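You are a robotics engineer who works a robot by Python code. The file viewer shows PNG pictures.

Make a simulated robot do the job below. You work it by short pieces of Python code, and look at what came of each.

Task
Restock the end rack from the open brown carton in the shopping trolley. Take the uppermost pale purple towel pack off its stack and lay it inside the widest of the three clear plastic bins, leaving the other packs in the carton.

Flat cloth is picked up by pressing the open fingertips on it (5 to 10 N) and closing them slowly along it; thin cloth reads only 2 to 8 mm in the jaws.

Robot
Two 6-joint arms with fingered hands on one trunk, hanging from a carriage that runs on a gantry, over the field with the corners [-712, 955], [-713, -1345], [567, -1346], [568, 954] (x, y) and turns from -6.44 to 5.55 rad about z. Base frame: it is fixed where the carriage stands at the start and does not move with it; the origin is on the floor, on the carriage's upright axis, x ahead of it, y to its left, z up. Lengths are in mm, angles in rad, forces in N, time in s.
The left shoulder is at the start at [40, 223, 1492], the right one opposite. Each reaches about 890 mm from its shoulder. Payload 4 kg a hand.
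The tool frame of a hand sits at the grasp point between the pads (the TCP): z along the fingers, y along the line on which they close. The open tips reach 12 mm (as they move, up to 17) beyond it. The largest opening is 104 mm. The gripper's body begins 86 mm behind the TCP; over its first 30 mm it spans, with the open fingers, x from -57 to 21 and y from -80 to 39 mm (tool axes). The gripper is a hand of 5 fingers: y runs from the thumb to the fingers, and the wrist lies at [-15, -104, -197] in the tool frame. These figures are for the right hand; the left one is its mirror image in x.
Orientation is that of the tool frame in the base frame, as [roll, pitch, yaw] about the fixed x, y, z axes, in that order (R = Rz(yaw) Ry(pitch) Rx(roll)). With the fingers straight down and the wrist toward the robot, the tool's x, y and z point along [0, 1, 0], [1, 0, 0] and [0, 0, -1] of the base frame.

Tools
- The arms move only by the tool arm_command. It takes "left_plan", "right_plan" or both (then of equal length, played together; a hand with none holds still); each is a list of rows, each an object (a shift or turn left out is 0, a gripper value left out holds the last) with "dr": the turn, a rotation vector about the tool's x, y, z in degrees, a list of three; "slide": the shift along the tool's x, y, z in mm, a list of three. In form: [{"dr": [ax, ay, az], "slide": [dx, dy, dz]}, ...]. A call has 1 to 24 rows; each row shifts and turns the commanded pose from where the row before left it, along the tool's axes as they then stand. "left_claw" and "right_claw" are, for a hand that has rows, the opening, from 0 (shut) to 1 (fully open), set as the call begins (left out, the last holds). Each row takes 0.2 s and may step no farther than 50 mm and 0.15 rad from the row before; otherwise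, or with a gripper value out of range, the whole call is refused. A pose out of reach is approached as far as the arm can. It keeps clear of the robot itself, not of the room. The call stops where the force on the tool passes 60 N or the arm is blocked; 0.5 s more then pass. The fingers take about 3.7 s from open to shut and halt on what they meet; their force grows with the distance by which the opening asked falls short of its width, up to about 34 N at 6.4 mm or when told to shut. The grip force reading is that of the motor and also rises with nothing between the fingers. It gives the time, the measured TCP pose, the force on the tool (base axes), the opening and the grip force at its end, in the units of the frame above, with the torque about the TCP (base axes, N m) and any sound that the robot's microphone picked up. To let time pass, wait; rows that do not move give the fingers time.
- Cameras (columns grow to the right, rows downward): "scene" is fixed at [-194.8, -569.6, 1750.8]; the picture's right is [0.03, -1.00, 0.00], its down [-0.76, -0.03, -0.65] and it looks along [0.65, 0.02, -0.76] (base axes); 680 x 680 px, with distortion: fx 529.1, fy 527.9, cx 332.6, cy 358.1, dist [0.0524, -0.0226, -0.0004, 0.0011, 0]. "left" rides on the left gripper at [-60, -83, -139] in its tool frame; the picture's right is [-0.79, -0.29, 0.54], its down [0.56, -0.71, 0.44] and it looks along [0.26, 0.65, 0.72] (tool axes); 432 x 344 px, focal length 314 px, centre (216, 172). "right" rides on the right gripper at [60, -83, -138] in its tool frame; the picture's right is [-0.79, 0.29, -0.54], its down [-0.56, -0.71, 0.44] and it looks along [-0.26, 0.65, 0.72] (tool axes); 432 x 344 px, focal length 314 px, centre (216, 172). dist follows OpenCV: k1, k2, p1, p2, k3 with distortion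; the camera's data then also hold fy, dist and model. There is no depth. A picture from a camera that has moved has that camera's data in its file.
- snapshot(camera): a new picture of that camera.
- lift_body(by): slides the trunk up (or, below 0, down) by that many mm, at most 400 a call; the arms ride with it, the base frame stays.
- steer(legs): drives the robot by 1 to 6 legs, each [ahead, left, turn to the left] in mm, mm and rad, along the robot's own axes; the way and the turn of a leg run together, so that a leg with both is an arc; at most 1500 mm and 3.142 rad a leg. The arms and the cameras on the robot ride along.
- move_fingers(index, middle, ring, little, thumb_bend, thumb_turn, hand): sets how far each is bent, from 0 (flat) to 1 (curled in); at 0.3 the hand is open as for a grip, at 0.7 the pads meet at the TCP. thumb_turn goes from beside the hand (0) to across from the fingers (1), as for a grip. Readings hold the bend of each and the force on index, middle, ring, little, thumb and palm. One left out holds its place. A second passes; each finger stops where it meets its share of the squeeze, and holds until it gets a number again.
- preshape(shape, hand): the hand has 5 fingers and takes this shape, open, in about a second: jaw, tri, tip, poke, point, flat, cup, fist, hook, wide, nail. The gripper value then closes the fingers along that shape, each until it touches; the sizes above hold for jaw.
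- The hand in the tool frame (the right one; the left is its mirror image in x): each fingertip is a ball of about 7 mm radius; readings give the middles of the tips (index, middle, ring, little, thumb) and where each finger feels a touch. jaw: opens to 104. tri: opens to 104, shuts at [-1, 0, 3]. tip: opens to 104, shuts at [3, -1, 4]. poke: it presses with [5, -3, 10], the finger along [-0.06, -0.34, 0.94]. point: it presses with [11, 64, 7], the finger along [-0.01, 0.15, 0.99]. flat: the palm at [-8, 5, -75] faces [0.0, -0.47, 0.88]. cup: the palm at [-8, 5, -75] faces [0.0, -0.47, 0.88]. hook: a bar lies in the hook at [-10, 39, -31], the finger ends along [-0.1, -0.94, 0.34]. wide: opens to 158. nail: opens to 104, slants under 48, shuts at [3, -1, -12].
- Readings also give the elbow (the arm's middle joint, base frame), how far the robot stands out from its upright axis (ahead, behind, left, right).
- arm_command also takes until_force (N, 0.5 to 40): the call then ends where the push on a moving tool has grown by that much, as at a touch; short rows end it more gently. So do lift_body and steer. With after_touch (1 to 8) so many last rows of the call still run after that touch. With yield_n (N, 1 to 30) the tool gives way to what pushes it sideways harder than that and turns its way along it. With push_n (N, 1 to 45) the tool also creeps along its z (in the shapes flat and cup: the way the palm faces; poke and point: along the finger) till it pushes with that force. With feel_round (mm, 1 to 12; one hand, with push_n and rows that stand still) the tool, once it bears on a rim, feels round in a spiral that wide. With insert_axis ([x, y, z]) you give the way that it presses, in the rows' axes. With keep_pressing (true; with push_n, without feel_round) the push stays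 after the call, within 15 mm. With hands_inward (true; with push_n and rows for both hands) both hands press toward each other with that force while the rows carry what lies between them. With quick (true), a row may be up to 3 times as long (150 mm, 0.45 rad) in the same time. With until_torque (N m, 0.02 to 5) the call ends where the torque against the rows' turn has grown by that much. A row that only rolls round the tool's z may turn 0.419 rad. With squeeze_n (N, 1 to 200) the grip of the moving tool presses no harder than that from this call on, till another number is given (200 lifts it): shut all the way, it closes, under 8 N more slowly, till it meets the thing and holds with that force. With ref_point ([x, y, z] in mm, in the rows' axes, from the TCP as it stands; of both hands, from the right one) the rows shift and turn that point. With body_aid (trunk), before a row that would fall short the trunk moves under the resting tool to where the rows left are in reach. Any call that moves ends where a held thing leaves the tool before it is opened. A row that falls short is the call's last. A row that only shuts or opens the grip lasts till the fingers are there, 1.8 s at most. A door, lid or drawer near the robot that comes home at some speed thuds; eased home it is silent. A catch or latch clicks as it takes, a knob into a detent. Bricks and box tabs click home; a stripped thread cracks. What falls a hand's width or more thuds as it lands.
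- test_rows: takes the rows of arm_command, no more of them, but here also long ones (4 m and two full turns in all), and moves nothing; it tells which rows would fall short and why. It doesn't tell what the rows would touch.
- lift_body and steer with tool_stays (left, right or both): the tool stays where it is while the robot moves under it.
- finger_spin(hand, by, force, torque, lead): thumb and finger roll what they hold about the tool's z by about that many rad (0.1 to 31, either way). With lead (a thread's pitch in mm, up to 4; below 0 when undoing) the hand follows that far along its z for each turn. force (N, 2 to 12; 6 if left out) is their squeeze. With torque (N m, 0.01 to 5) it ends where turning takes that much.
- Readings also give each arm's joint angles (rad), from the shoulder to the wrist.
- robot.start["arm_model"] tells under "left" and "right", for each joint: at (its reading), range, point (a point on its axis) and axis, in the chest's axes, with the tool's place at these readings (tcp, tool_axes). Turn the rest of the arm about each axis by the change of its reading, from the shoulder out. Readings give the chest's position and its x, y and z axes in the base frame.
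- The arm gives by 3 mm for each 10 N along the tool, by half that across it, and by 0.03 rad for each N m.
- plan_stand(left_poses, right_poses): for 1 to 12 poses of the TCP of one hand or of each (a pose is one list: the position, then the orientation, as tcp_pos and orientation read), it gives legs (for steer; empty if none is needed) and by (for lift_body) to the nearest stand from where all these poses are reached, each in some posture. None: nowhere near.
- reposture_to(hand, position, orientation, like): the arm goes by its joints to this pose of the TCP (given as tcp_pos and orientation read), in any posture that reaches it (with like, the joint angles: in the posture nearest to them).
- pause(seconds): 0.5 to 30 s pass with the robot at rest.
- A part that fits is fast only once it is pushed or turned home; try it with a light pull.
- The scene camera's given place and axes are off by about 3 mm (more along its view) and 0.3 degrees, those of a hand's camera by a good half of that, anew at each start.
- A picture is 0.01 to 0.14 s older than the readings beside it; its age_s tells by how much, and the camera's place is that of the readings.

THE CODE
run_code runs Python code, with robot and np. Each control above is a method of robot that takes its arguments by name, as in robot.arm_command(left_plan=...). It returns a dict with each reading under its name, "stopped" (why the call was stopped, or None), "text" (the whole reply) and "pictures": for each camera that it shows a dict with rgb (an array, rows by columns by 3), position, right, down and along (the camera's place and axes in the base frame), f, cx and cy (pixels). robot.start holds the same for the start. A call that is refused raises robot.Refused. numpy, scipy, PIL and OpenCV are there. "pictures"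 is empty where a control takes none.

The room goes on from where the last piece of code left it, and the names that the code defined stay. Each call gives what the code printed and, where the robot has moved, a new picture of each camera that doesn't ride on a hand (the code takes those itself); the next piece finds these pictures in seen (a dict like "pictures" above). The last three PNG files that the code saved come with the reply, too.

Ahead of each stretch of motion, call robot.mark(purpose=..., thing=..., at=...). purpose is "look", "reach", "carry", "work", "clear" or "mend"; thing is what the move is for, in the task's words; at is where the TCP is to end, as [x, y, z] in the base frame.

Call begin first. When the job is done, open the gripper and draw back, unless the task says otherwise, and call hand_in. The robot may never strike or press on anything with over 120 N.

Request:
begin()

```text
The code runs in /workdir/runs/start0.
time: 0.0
left_tcp_pos: [490.9, 183.6, 760.8]
left_orientation: [3.139, 0.007, 1.565]
left_force: [-1.6, -0.2, 0.6]
left_ft_torque: [-0.01, -0.04, 0.02]
left_grip_width: 103.7
left_gripper_force: 0.0
left_shape: jaw
left_bend: [0.3, 0.3, 0.3, 0.3, 0.3, 0.98]
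left_finger forces: [0.0, 0.0, 1.3, 0.1, 0.0, 0.1]
left_fingertips: [[-11.5, 57.8, 3.5], [9.9, 58.5, 3.5], [31.6, 59.4, 0.1], [55.1, 55.3, -17.5], [-0.3, -59.0, 2.4]]
left_touch: [-, -, [34.2, 64.8, 3.4], -, -]
left_joint angles: [0.253, 0.063, 0.0, 0.63, -2.861, 0.243, 2.892]
left_elbow: [155.0, 244.5, 1167.9]
right_tcp_pos: [418.5, -162.0, 721.5]
right_orientation: [-3.141, -0.001, 1.572]
right_force: [-0.9, 0.3, -1.5]
right_ft_torque: [0.04, 0.0, -0.01]
right_grip_width: 103.7
right_gripper_force: 0.0
right_shape: jaw
right_bend: [0.3, 0.3, 0.3, 0.3, 0.3, 0.98]
right_finger forces: [0.0, 0.1, 0.0, 0.0, 0.1, 0.0]
right_fingertips: [[11.1, 57.9, 3.2], [-10.3, 59.7, 4.4], [-31.2, 58.6, 0.0], [-55.1, 55.0, -18.1], [0.3, -59.6, 1.7]]
right_joint angles: [0.134, -0.014, 0.0, 0.501, -2.229, -0.016, 2.222]
right_elbow: [118.9, -220.0, 1154.4]
trunk travel left (down, up): [-665.0, 135.0]
robot x, y, heading: [-2.9, -6.0, 0.003]
stands out: [567.0, 94.0, 307.0, 279.0]
chest position: [-0.9, 0.4, 1491.4]
chest axes: [[1.0, 0.0, -0.0002], [0.0, 1.0, 0.0], [0.0002, 0.0, 1.0]]
at 0 s; pictures: scene
```

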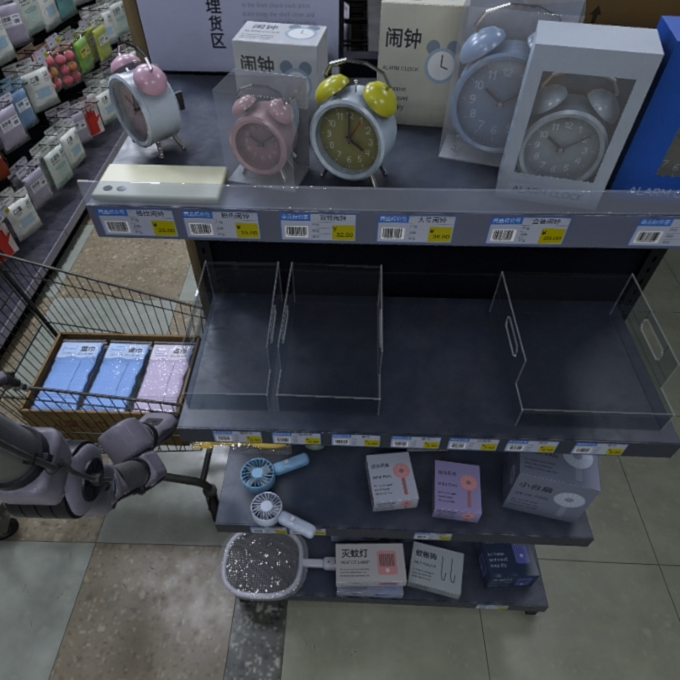

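```python
from PIL import Image
import cv2
print(robot.start.keys())
print(robot.start['arm_model'])
s=robot.start['pictures']['scene']
print({k:v for k,v in s.items() if k!='rgb'})
def save(p,name,scale=1,box=None,gain=1.0):
    im=Image.fromarray(np.clip(p['rgb'].astype(float)*gain,0,255).astype(np.uint8))
    if box: im=im.crop(box)
    im=im.resize((int(im.width*scale),int(im.height*scale)),Image.BICUBIC)
    im.save(name)
L0=robot.snapshot(camera='left')['pictures']['left']
R0=robot.snapshot(camera='right')['pictures']['right']
print({k:v for k,v in L0.items() if k!='rgb'})
print({k:v for k,v in R0.items() if k!='rgb'})
save(s,'s.png',2,gain=1.5)
save(L0,'l.png',2);save(R0,'r.png',2)
```

```text
dict_keys(['stopped', 'text', 'time', 'left_tcp_pos', 'left_orientation', 'left_force', 'left_ft_torque', 'left_grip_width', 'left_gripper_force', 'left_shape', 'left_bend', 'left_finger forces', 'left_fingertips', 'left_touch', 'left_joint angles', 'left_elbow', 'right_tcp_pos', 'right_orientation', 'right_force', 'right_ft_torque', 'right_grip_width', 'right_gripper_force', 'right_shape', 'right_bend', 'right_finger forces', 'right_fingertips', 'right_joint angles', 'right_elbow', 'trunk travel left (down, up)', 'robot x, y, heading', 'stands out', 'chest position', 'chest axes', 'pictures', 'arm_model'])
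{'left': {'at': [0.25272, 0.06248, 0.0, 0.62954, -2.86007, 0.24278, 2.89219], 'range': [[-1.15192, 2.96706], [-0.40143, 2.56563], [0.0, 0.0], [0.03491, 2.51327], [-2.86234, 2.86234], [-2.00713, 2.00713], [-3.00197, 3.00197]], 'point': [[40.2, 152.4, 0.0], [40.2, 223.0, 0.0], [66.0, 229.5, -99.7], [155.4, 244.5, -324.9], [212.5, 250.6, -410.9], [386.6, 200.6, -534.2], [419.8, 200.1, -578.1]], 'axis': [[0.0, -1.0, 0.0], [0.9682, 0.0, 0.2503], [0.0, 0.0, 0.0], [0.0156, -0.998, -0.0605], [-0.7719, -0.0505, 0.6337], [-0.1916, 0.969, -0.1561], [-0.6036, 0.0091, 0.7972]], 'slides': [False, False, False, False, False, False, False], 'tcp': [491.4, 183.6, -731.1], 'tool_axes': [[0.0053, 1.0, -0.0074], [1.0, -0.0053, 0.0023], [0.0022, -0.0074, -1.0]]}, 'right': {'at': [0.13491, -0.01361, 0.0, 0.50126, -2.22791, -0.01518, 2.22128], 'range': [[-1.15192, 2.96706], [-0.40143, 2.56563], [0.0, 0.0], [0.03491, 2.51327], [-2.86234, 2.86234], [-2.00713, 2.00713], [-3.00197, 3.00197]], 'point': [[40.2, -152.3, 0.0], [40.2, -223.0, 0.0], [54.1, -221.6, -102.3], [116.5, -218.3, -336.9], [150.9, -216.9, -434.3], [315.5, -176.6, -573.3], [348.6, -176.6, -617.2]], 'axis': [[0.0, -1.0, 0.0], [-0.9909, 0.0, -0.1348], [0.0, 0.0, 0.0], [0.0018, -0.9999, -0.0134], [0.5943, 0.0119, -0.8042], [0.6356, 0.6056, 0.4787], [0.6017, -0.0002, -0.7987]], 'slides': [False, False, False, False, False, False, False], 'tcp': [419.9, -161.6, -770.5], 'tool_axes': [[0.0, 1.0, -0.0002], [1.0, 0.0, -0.0001], [-0.0001, -0.0002, -1.0]]}}
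{'position': array([-194.8, -569.6, 1750.8]), 'right': array([ 0.0333, -0.9994,  0.    ]), 'down': array([-0.7561, -0.0252, -0.654 ]), 'along': array([ 0.6536,  0.0218, -0.7565]), 'f': 529.1, 'cx': 332.6, 'cy': 358.1, 'fy': 527.9, 'dist': array([ 0.0524, -0.0226, -0.0004,  0.0011,  0.    ]), 'model': 'radial', 'age_s': 0.1}
{'position': array([406.1, 125.1, 899.5]), 'right': array([-0.2919, -0.7911, -0.5375]), 'down': array([-0.7024,  0.5587, -0.441 ]), 'along': array([ 0.6493,  0.2488, -0.7187]), 'f': 313.8, 'cx': 216.0, 'cy': 172.0, 'age_s': 0.035}
{'position': array([ 335.6, -100.7,  860.5]), 'right': array([ 0.2885, -0.7883,  0.5434]), 'down': array([-0.7063, -0.5583, -0.4352]), 'along': array([ 0.6464, -0.2582, -0.7179]), 'f': 313.8, 'cx': 216.0, 'cy': 172.0, 'age_s': 0.033}
at 0 s; pictures: s.png, l.png, r.png
```

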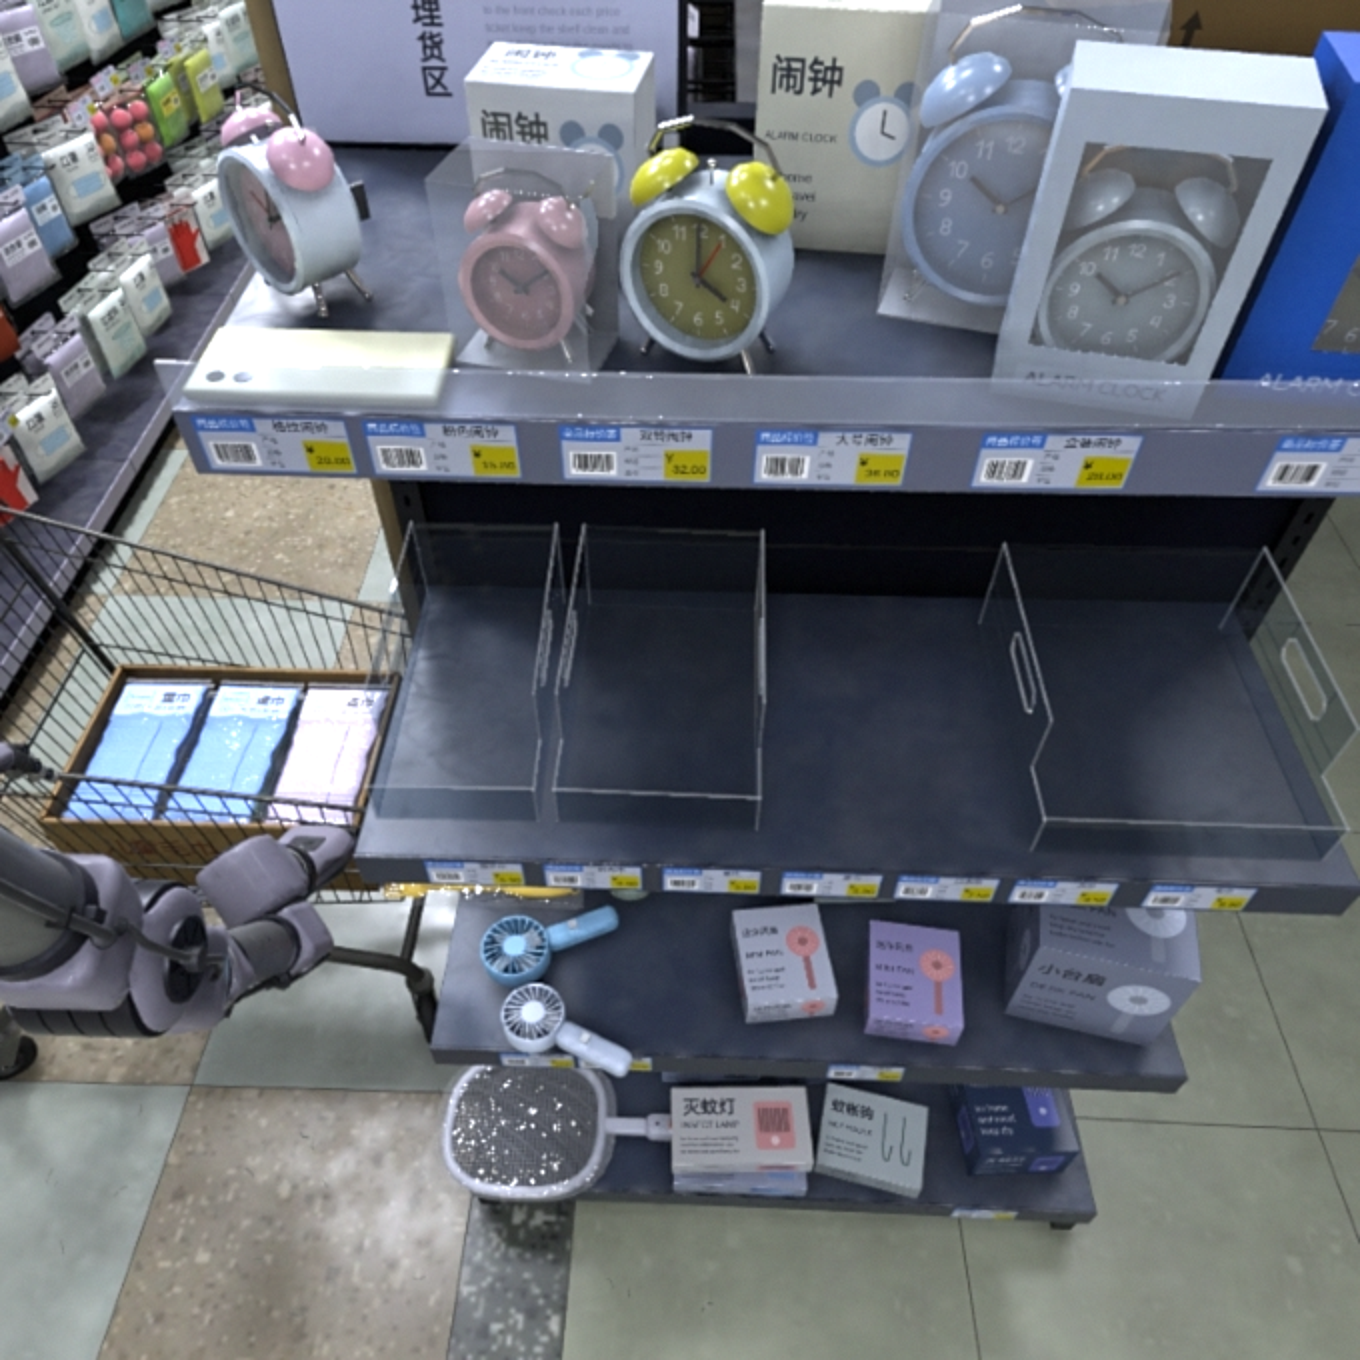

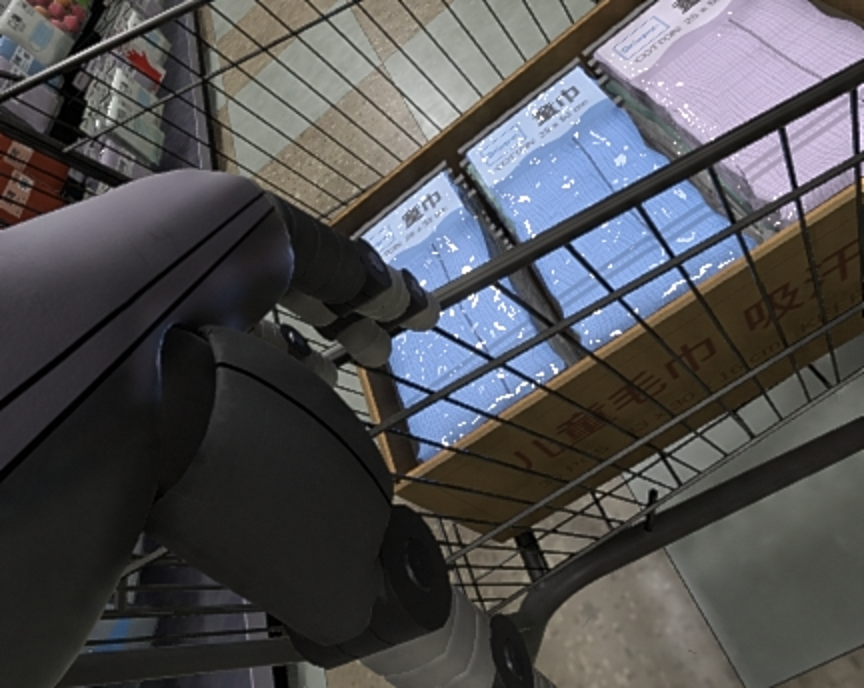

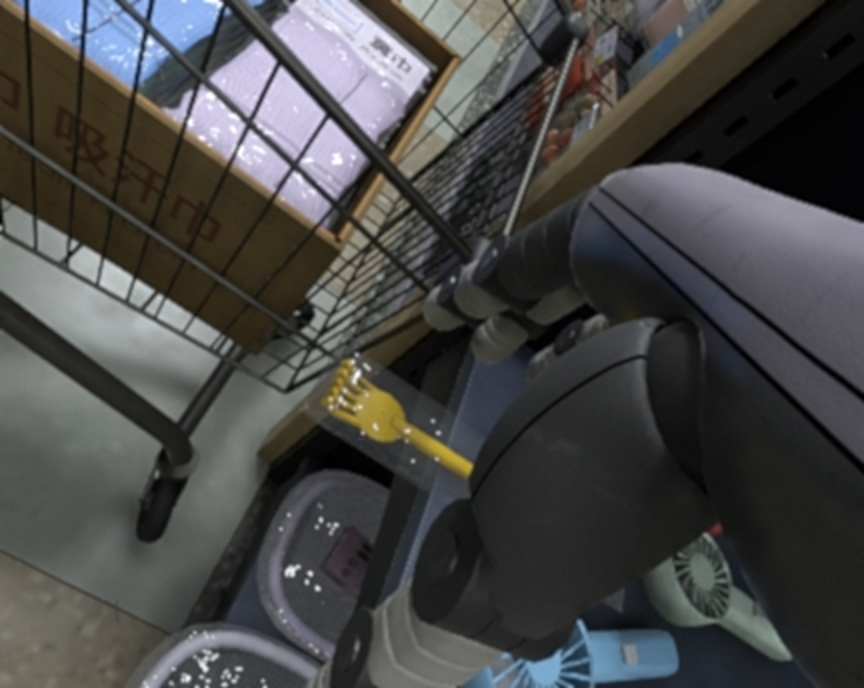

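```python
from PIL import ImageDraw
from scipy.spatial.transform import Rotation as Rot
def ray(p,u,v):
    fy=p.get('fy',p['f'])
    if 'dist' in p:
        K=np.array([[p['f'],0,p['cx']],[0,fy,p['cy']],[0,0,1]])
        x,y=cv2.undistortPoints(np.array([[[u,v]]],float),K,np.array(p['dist'],float))[0,0]
    else:
        x,y=(u-p['cx'])/p['f'],(v-p['cy'])/fy
    d=x*np.array(p['right'])+y*np.array(p['down'])+np.array(p['along'])
    return np.array(p['position'],float),d/np.linalg.norm(d)
def proj(p,X):
    X=np.atleast_2d(np.array(X,float))-np.array(p['position'])
    c=np.stack([X@np.array(p['right']),X@np.array(p['down']),X@np.array(p['along'])],1)
    K=np.array([[p['f'],0,p['cx']],[0,p.get('fy',p['f']),p['cy']],[0,0,1]])
    uv,_=cv2.projectPoints(c,np.zeros(3),np.zeros(3),K,np.array(p.get('dist',np.zeros(5)),float))
    return uv[:,0]
def tri(*obs):
    A=np.zeros((3,3));b=np.zeros(3);rs=[]
    for p,u,v in obs:
        o,d=ray(p,u,v);M=np.eye(3)-np.outer(d,d);A+=M;b+=M@o;rs.append((o,M))
    X=np.linalg.solve(A,b)
    return X.round(1),[round(float(np.linalg.norm(M@(X-o))),1) for o,M in rs]
def onplane(p,u,v,ax,val):
    o,d=ray(p,u,v);return (o+d*(val-o[ax])/d[ax]).round(1)
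def zoom(p,name,box,scale,gain=1.0,gamma=1.0,step=10,pts=None):
    a=np.clip((p['rgb']/255.)**gamma*gain,0,1)
    im=Image.fromarray((a*255).astype(np.uint8)).crop(box)
    im=im.resize((im.width*scale,im.height*scale),Image.BICUBIC)
    d=ImageDraw.Draw(im)
    for u in range((box[0]//step+1)*step,box[2],step):
        x=(u-box[0]+.5)*scale; d.line([x,0,x,8],fill=(255,255,0)); d.text((x-8,10),str(u),fill=(255,255,0))
    for v in range((box[1]//step+1)*step,box[3],step):
        y=(v-box[1]+.5)*scale; d.line([0,y,8,y],fill=(255,255,0)); d.text((10,y-5),str(v),fill=(255,255,0))
    if pts is not None:
        for u,v in pts:
            x=(u-box[0]+.5)*scale;y=(v-box[1]+.5)*scale
            d.ellipse([x-3,y-3,x+3,y+3],outline=(255,0,0))
    im.save(name)
S0=s
zoom(S0,'a.png',(0,290,240,470),6,gain=1.2,gamma=0.8)
zoom(L0,'b.png',(150,0,432,290),4,gamma=0.8)
zoom(R0,'c.png',(0,0,320,220),4,gamma=0.8)
```

```text
at 0 s; pictures: a.png, b.png, c.png
```

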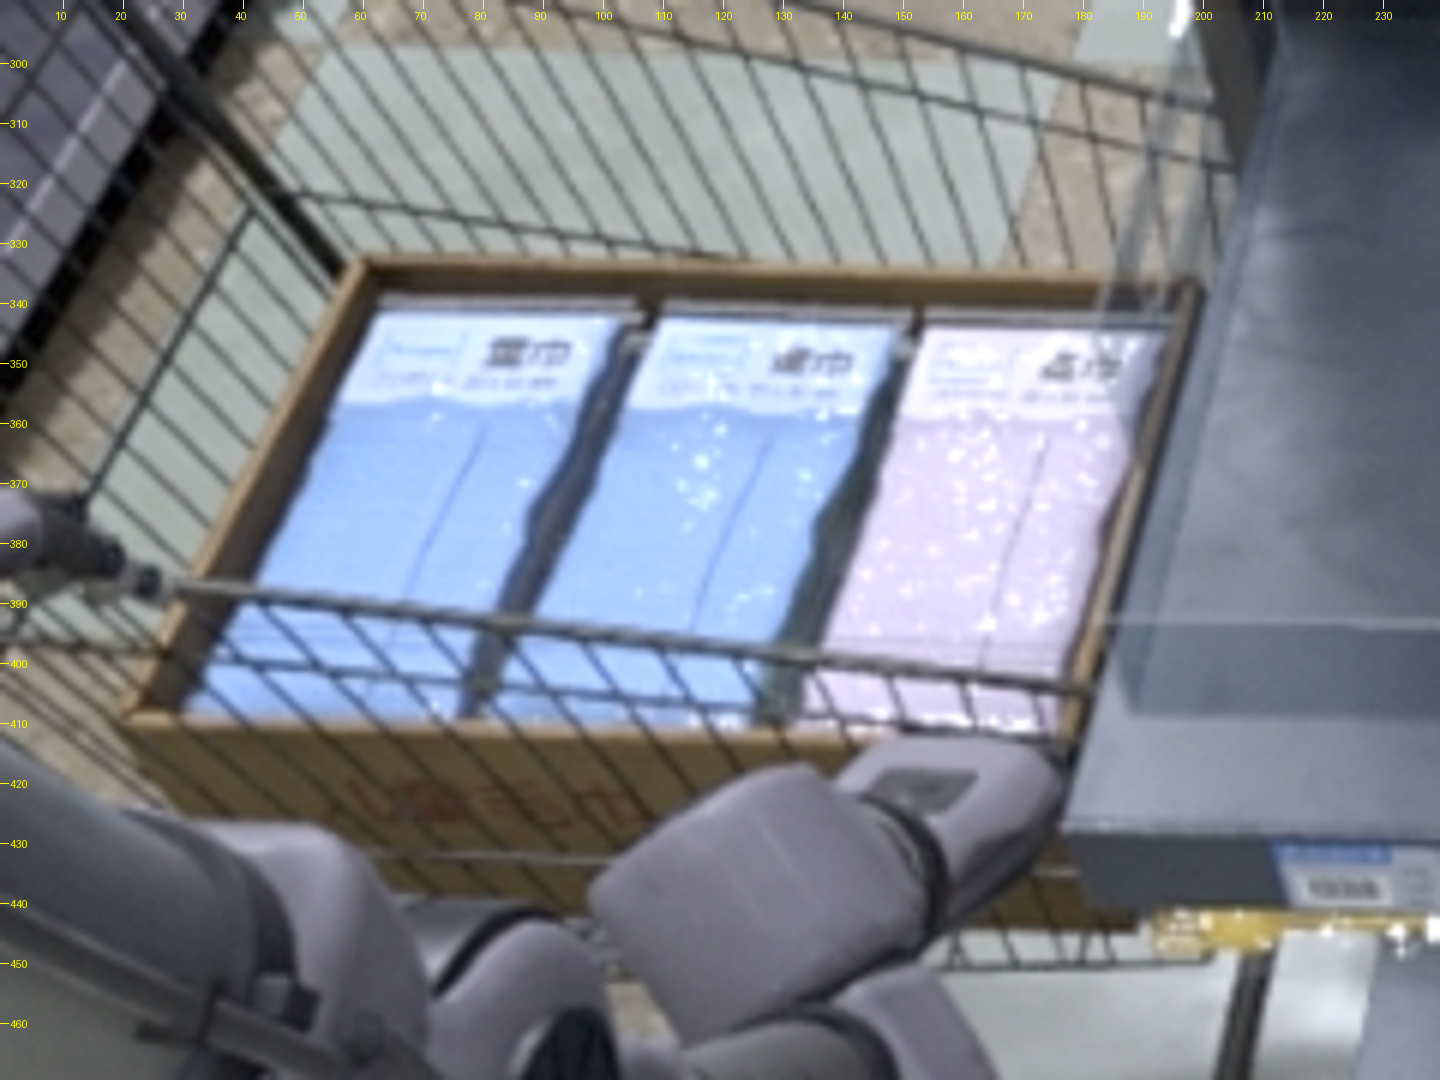

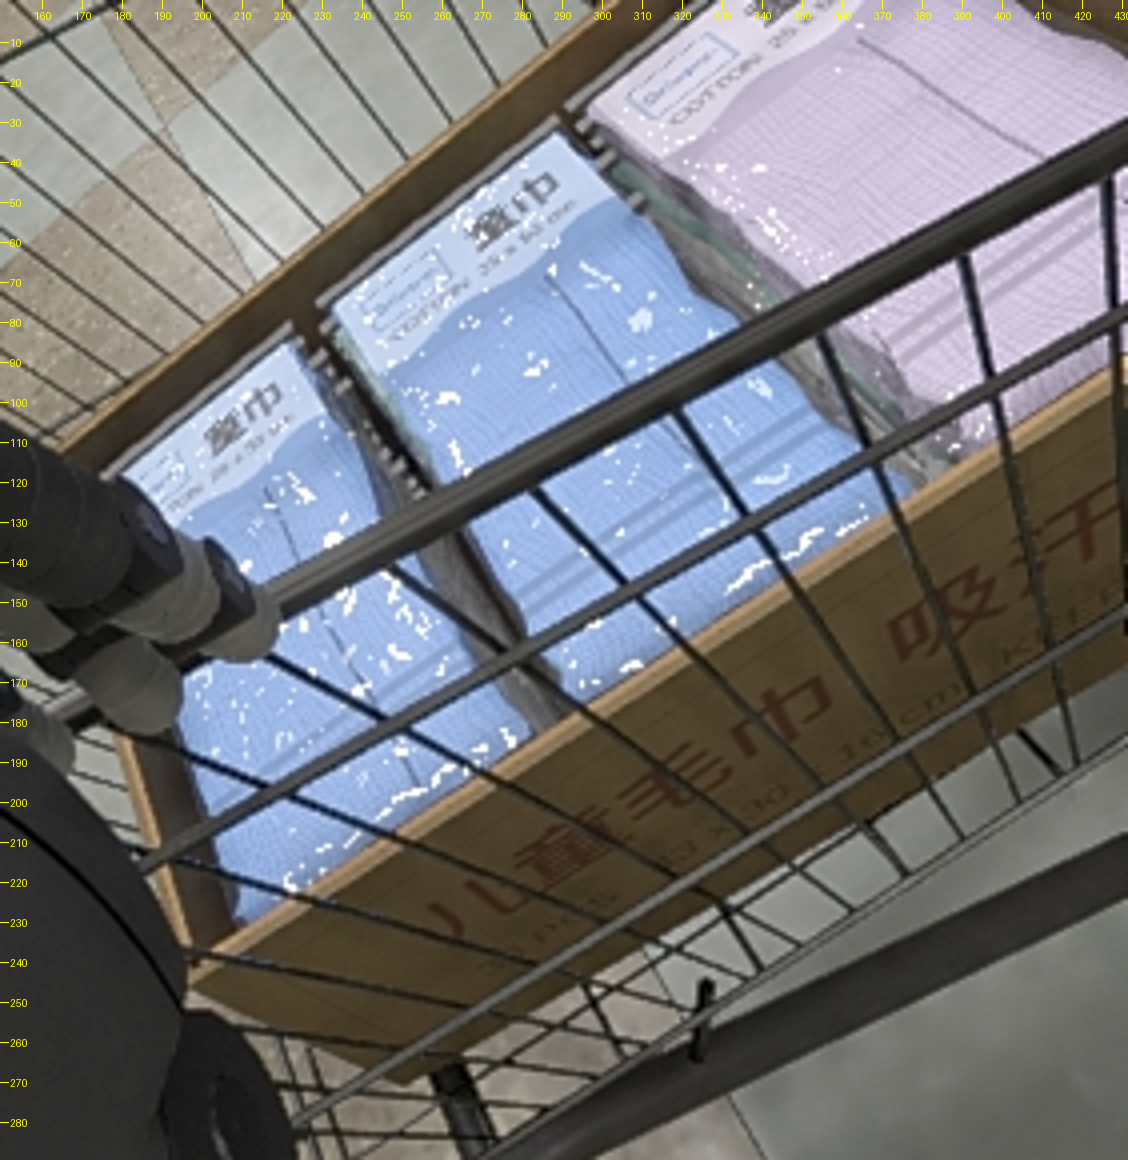

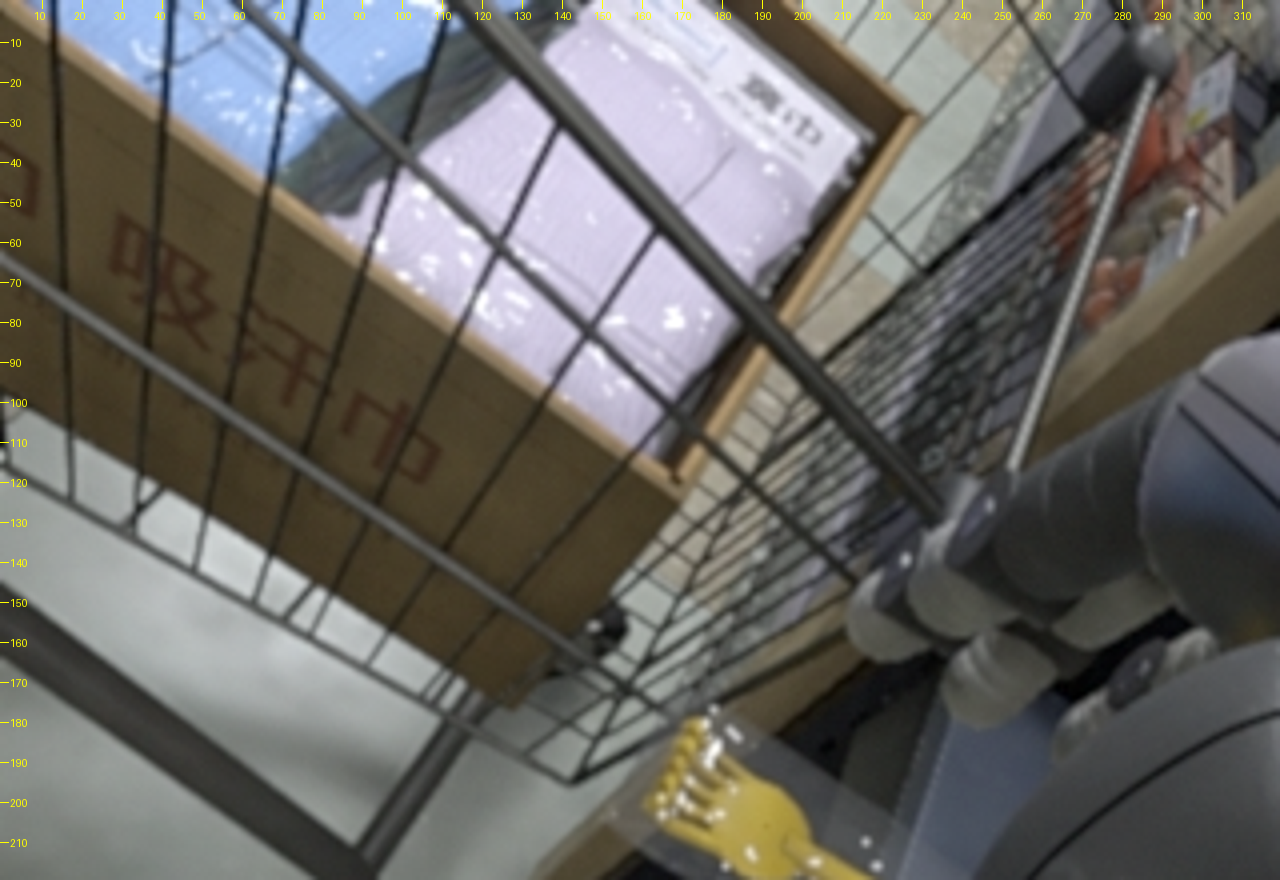

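```python
print('far right',tri((S0,199.5,336),(R0,229.5,27)))
print('near left',tri((S0,19.5,409.5),(L0,196.5,246)))
print('crease',tri((S0,173.8,362),(L0,363.5,9),(R0,183,36.5)))
print('crease mid blue',tri((S0,127.8,361.5),(L0,286,68)))
print('crease left blue',tri((S0,80.5,360.5),(L0,215.5,121)))
print('purple far left',tri((S0,153.8,343.5),(L0,296,26)))
print('purple far right',tri((S0,194,344),(R0,214.5,34)))
print('mid blue far right',tri((S0,150,343.5),(L0,288,32)))
print('mid blue far left',tri((S0,109.5,342.5),(L0,232,77)))
print('bottom right',tri((S0,190,444),(R0,128,177)))
for z in (580,590,600,610):
    print(z,onplane(R0,169.5,124,2,z),onplane(S0,59,332,2,z))
zoom(S0,'a.png',(170,240,430,470),5,gain=1.4,gamma=0.7)
zoom(S0,'b.png',(460,240,680,470),5,gain=1.4,gamma=0.7)
```

```text
far right (array([ 901.2, -123.7,  574. ]), [4.4, 4.4])
near left (array([633.2, 319.6, 542.3]), [0.0, 0.0])
crease (array([808.4, -66.1, 557.5]), [2.5, 1.7, 1.5])
crease mid blue (array([805.3,  69. , 558.1]), [2.5, 2.5])
crease left blue (array([802.9, 206.8, 560.4]), [3.0, 3.0])
purple far left (array([880.9,  12.2, 555.1]), [1.6, 1.6])
purple far right (array([ 883.8, -108. ,  554.8]), [2.9, 2.9])
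mid blue far right (array([885.3,  26.4, 551.2]), [2.7, 2.7])
mid blue far left (array([879.6, 146.5, 555.5]), [1.4, 1.4])
bottom right (array([ 618.9, -124.4,  409.5]), [1.4, 1.4])
580 [ 608.4 -122.2  580. ] [893.4 293.9 580. ]
590 [ 598.6 -121.4  590. ] [884.1 286.5 590. ]
600 [ 588.9 -120.6  600. ] [874.8 279.1 600. ]
610 [ 579.2 -119.9  610. ] [865.5 271.8 610. ]
at 0 s; pictures: a.png, b.png
```

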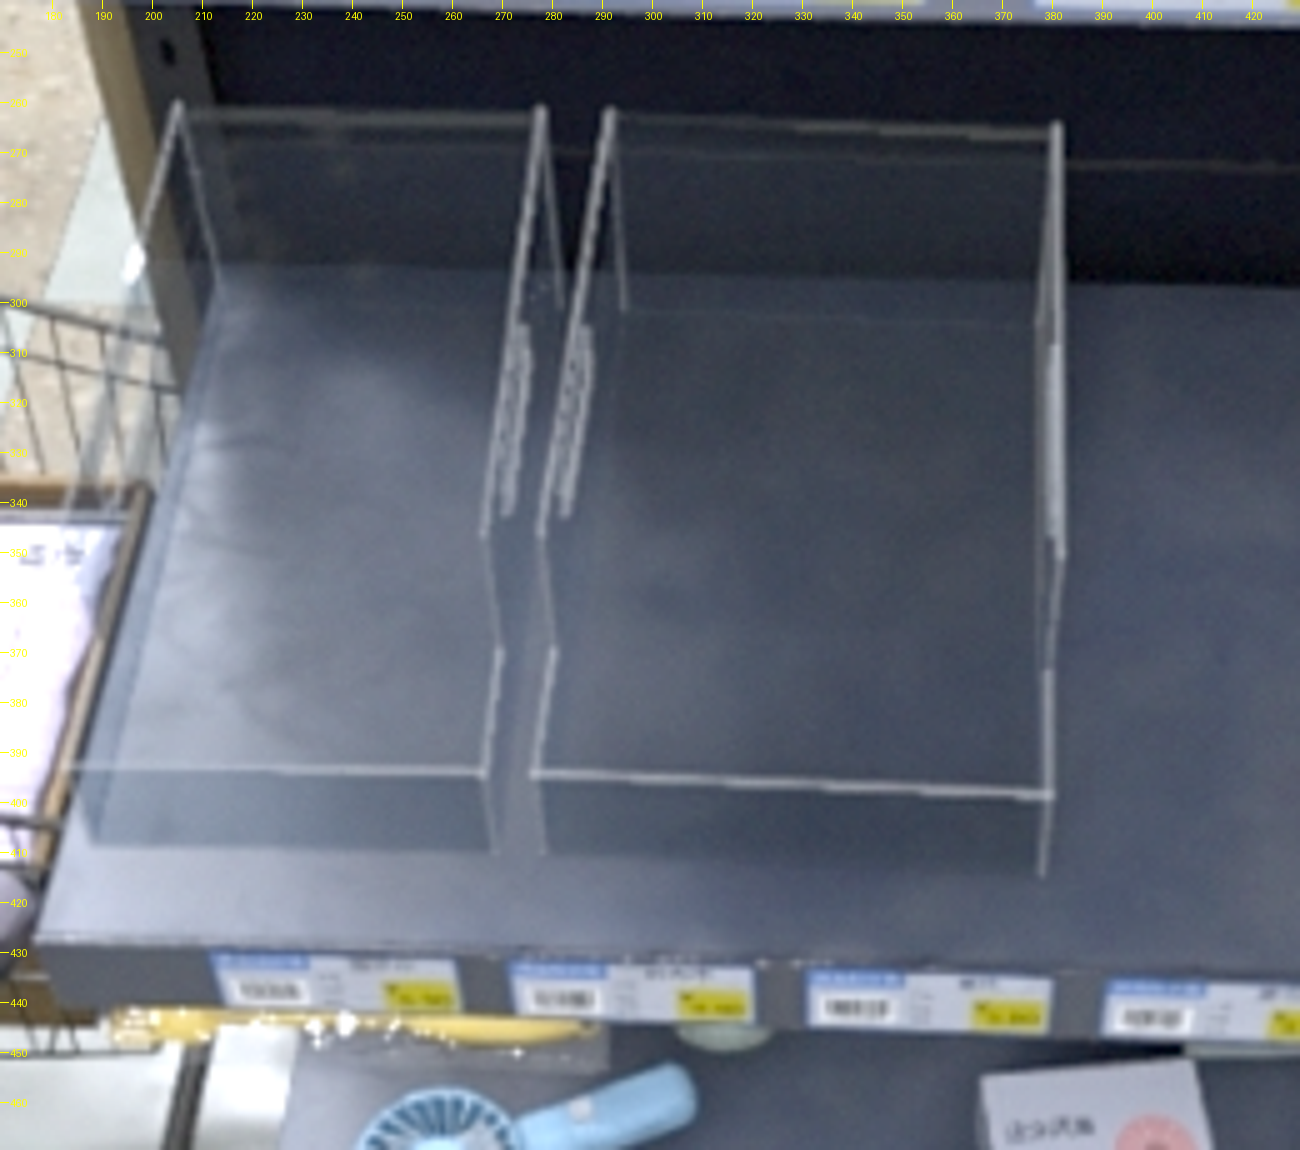

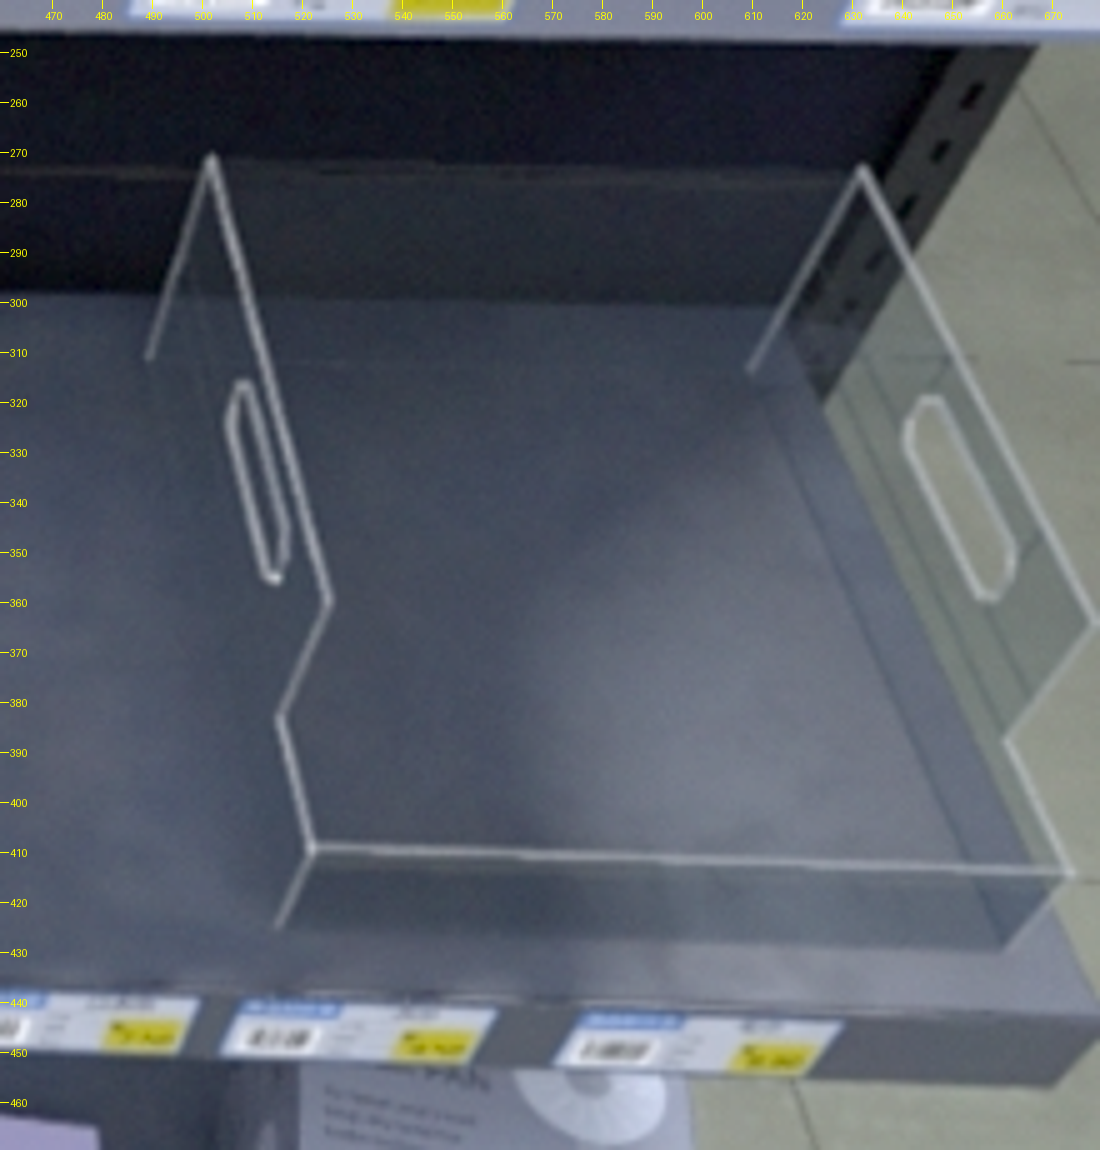

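```python
zoom(S0,'a.png',(180,420,380,630),6,gain=1.3,gamma=0.7)
zoom(R0,'b.png',(120,0,432,344),4,gain=1.3,gamma=0.6)
zoom(S0,'c.png',(470,420,680,640),5,gain=1.3,gamma=0.7)
```

```text
at 0 s; pictures: a.png, b.png, c.png
```

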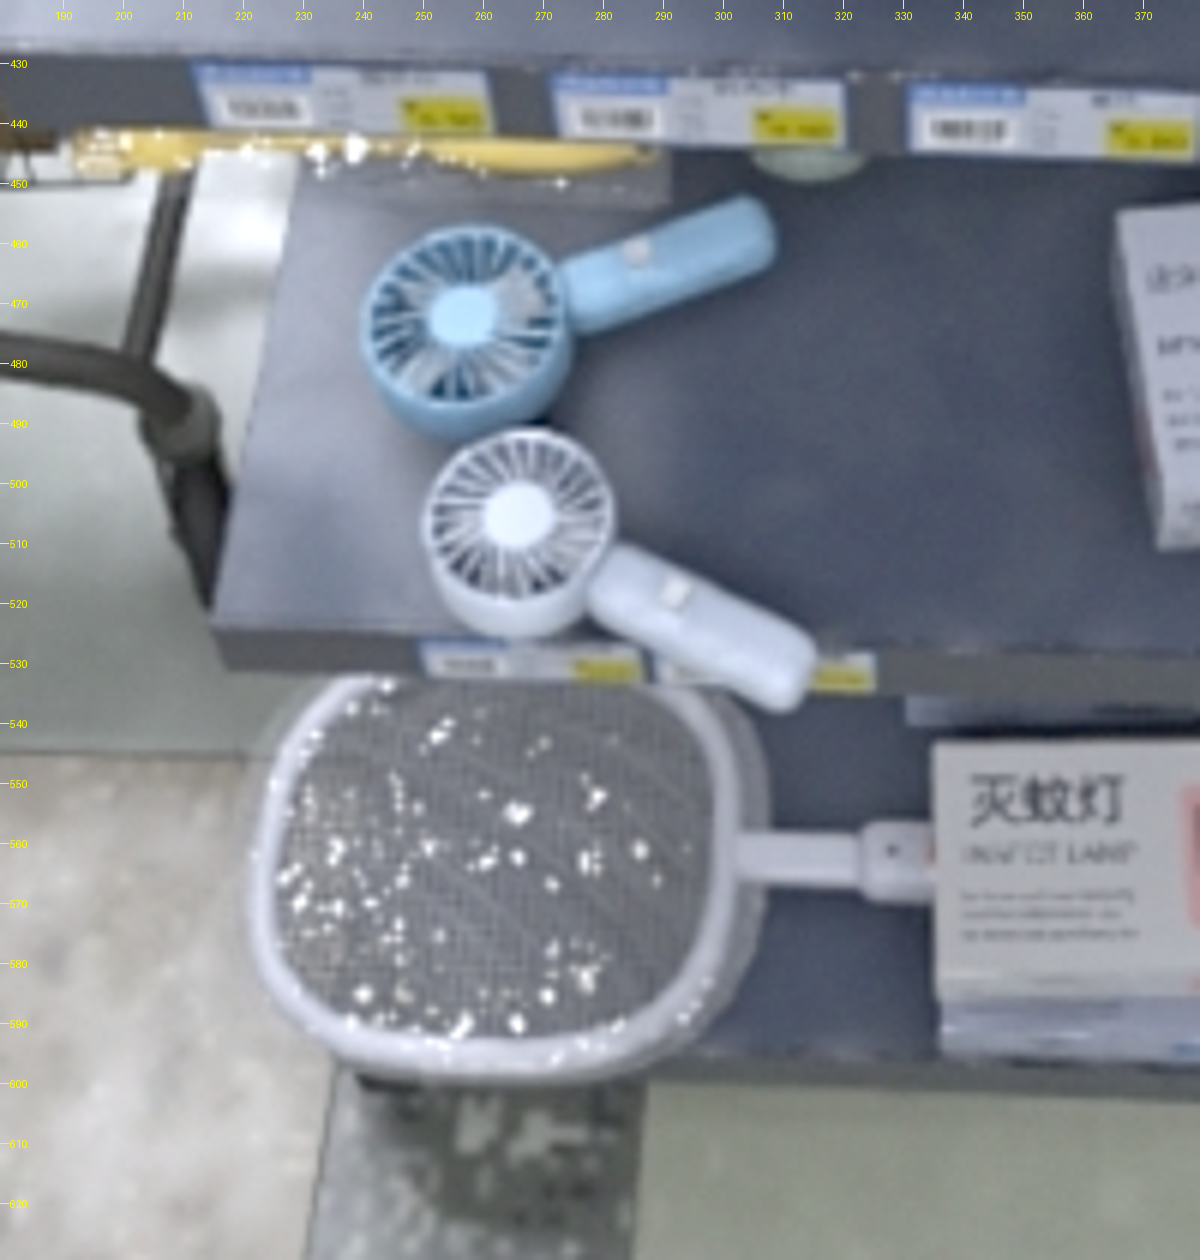

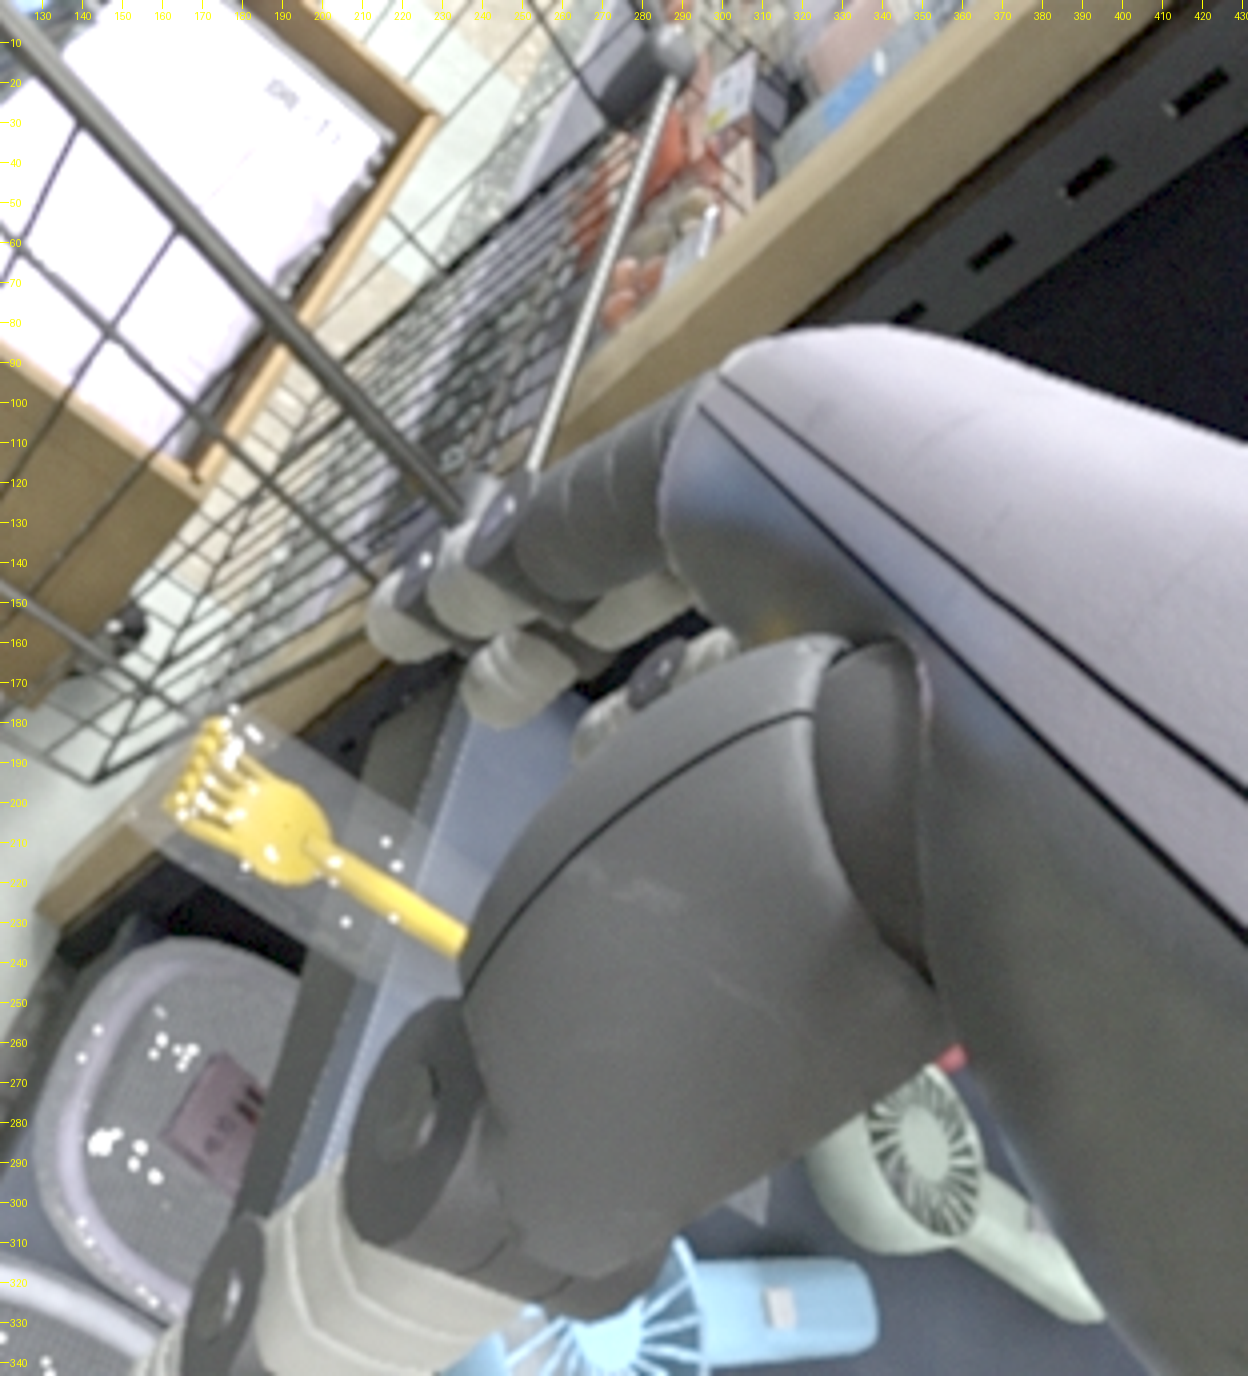

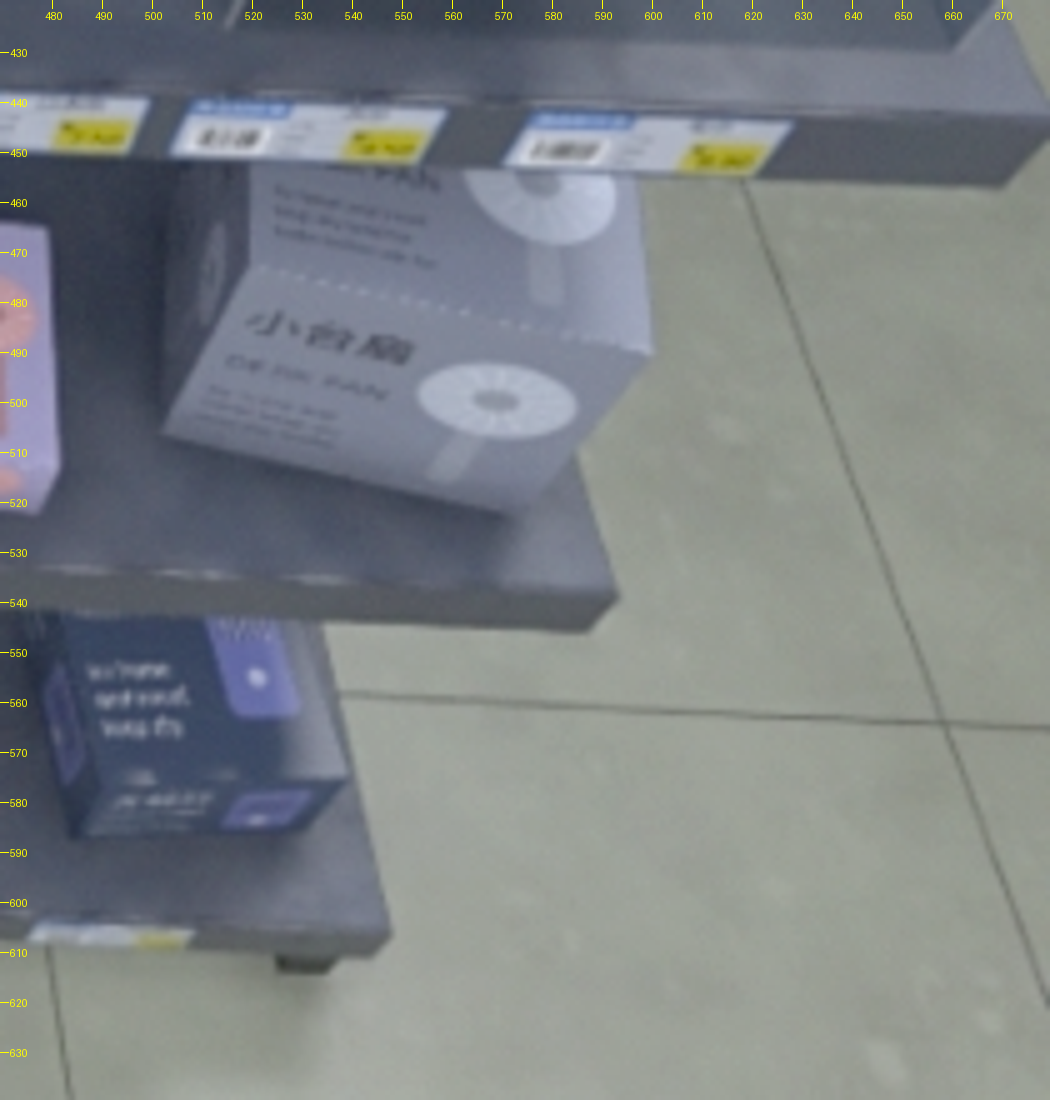

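```python
print('fan button',tri((S0,285.5,461.5),(R0,314.5,326)))
print('fan hub',tri((S0,256.5,472),(R0,271.5,334)))
print('scratcher',tri((S0,192,447),(R0,161,202)))
# fan shelf left top edge: R (236,181),(203,285); S (215,523),(229,448)
def plane(p,a,b):
    o,d1=ray(p,*a);_,d2=ray(p,*b);n=np.cross(d1,d2);return o,n/np.linalg.norm(n)
def hit(p,uv,pl):
    o,d=ray(p,*uv);return (o+d*((pl[0]-o)@pl[1])/(d@pl[1])).round(1)
pl=plane(R0,(236,181),(203,285))
print(hit(S0,(215,523),pl),hit(S0,(229,448),pl))
for z in (430,450,470):
    print(z,onplane(S0,215,523,2,z),onplane(S0,593.5,538,2,z))
for z in (800,820,840,860,880):
    print(z,onplane(S0,176,428,2,z),onplane(S0,680,442.5,2,z),onplane(S0,212,292,2,z),onplane(S0,616,301,2,z))
print('feet',onplane(S0,239,601,2,0),onplane(S0,535,614,2,0))
print('wood',onplane(R0,130,228,2,0))
zoom(S0,'a.png',(60,140,300,320),6,gain=1.3,gamma=0.7)
```

```text
fan button (array([ 495.6, -425.1,  542.4]), [2.9, 2.9])
fan hub (array([ 458.6, -355.1,  546.2]), [0.6, 0.6])
scratcher (array([ 542.1, -169.1,  522.5]), [2.1, 2.1])
[ 334.9 -267.3  515.7] [ 546.3 -265.7  511.2]
430 [ 371.7 -246.3  430. ] [  368.4 -1207.3   430. ]
450 [ 363.1 -251.2  450. ] [  359.8 -1197.7   450. ]
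470 [ 354.5 -256.1  470. ] [  351.3 -1188.    470. ]
800 [ 419.  -216.4  800. ] [  420.9 -1261.4   800. ] [ 848.3 -214.4  800. ] [  845.8 -1265.7   800. ]
820 [ 406.1 -223.8  820. ] [  408.  -1246.8   820. ] [ 826.4 -221.9  820. ] [  823.9 -1251.    820. ]
840 [ 393.2 -231.2  840. ] [  395.  -1232.3   840. ] [ 804.4 -229.3  840. ] [  802.  -1236.4   840. ]
860 [ 380.3 -238.7  860. ] [  382.1 -1217.7   860. ] [ 782.5 -236.8  860. ] [  780.1 -1221.8   860. ]
880 [ 367.4 -246.1  880. ] [  369.1 -1203.1   880. ] [ 760.5 -244.3  880. ] [  758.2 -1207.1   880. ]
feet [ 309.  -261.5    0. ] [  305.8 -1169.1     0. ]
wood [ 737.6 -229.9    0. ]
at 0 s; pictures: a.png
```

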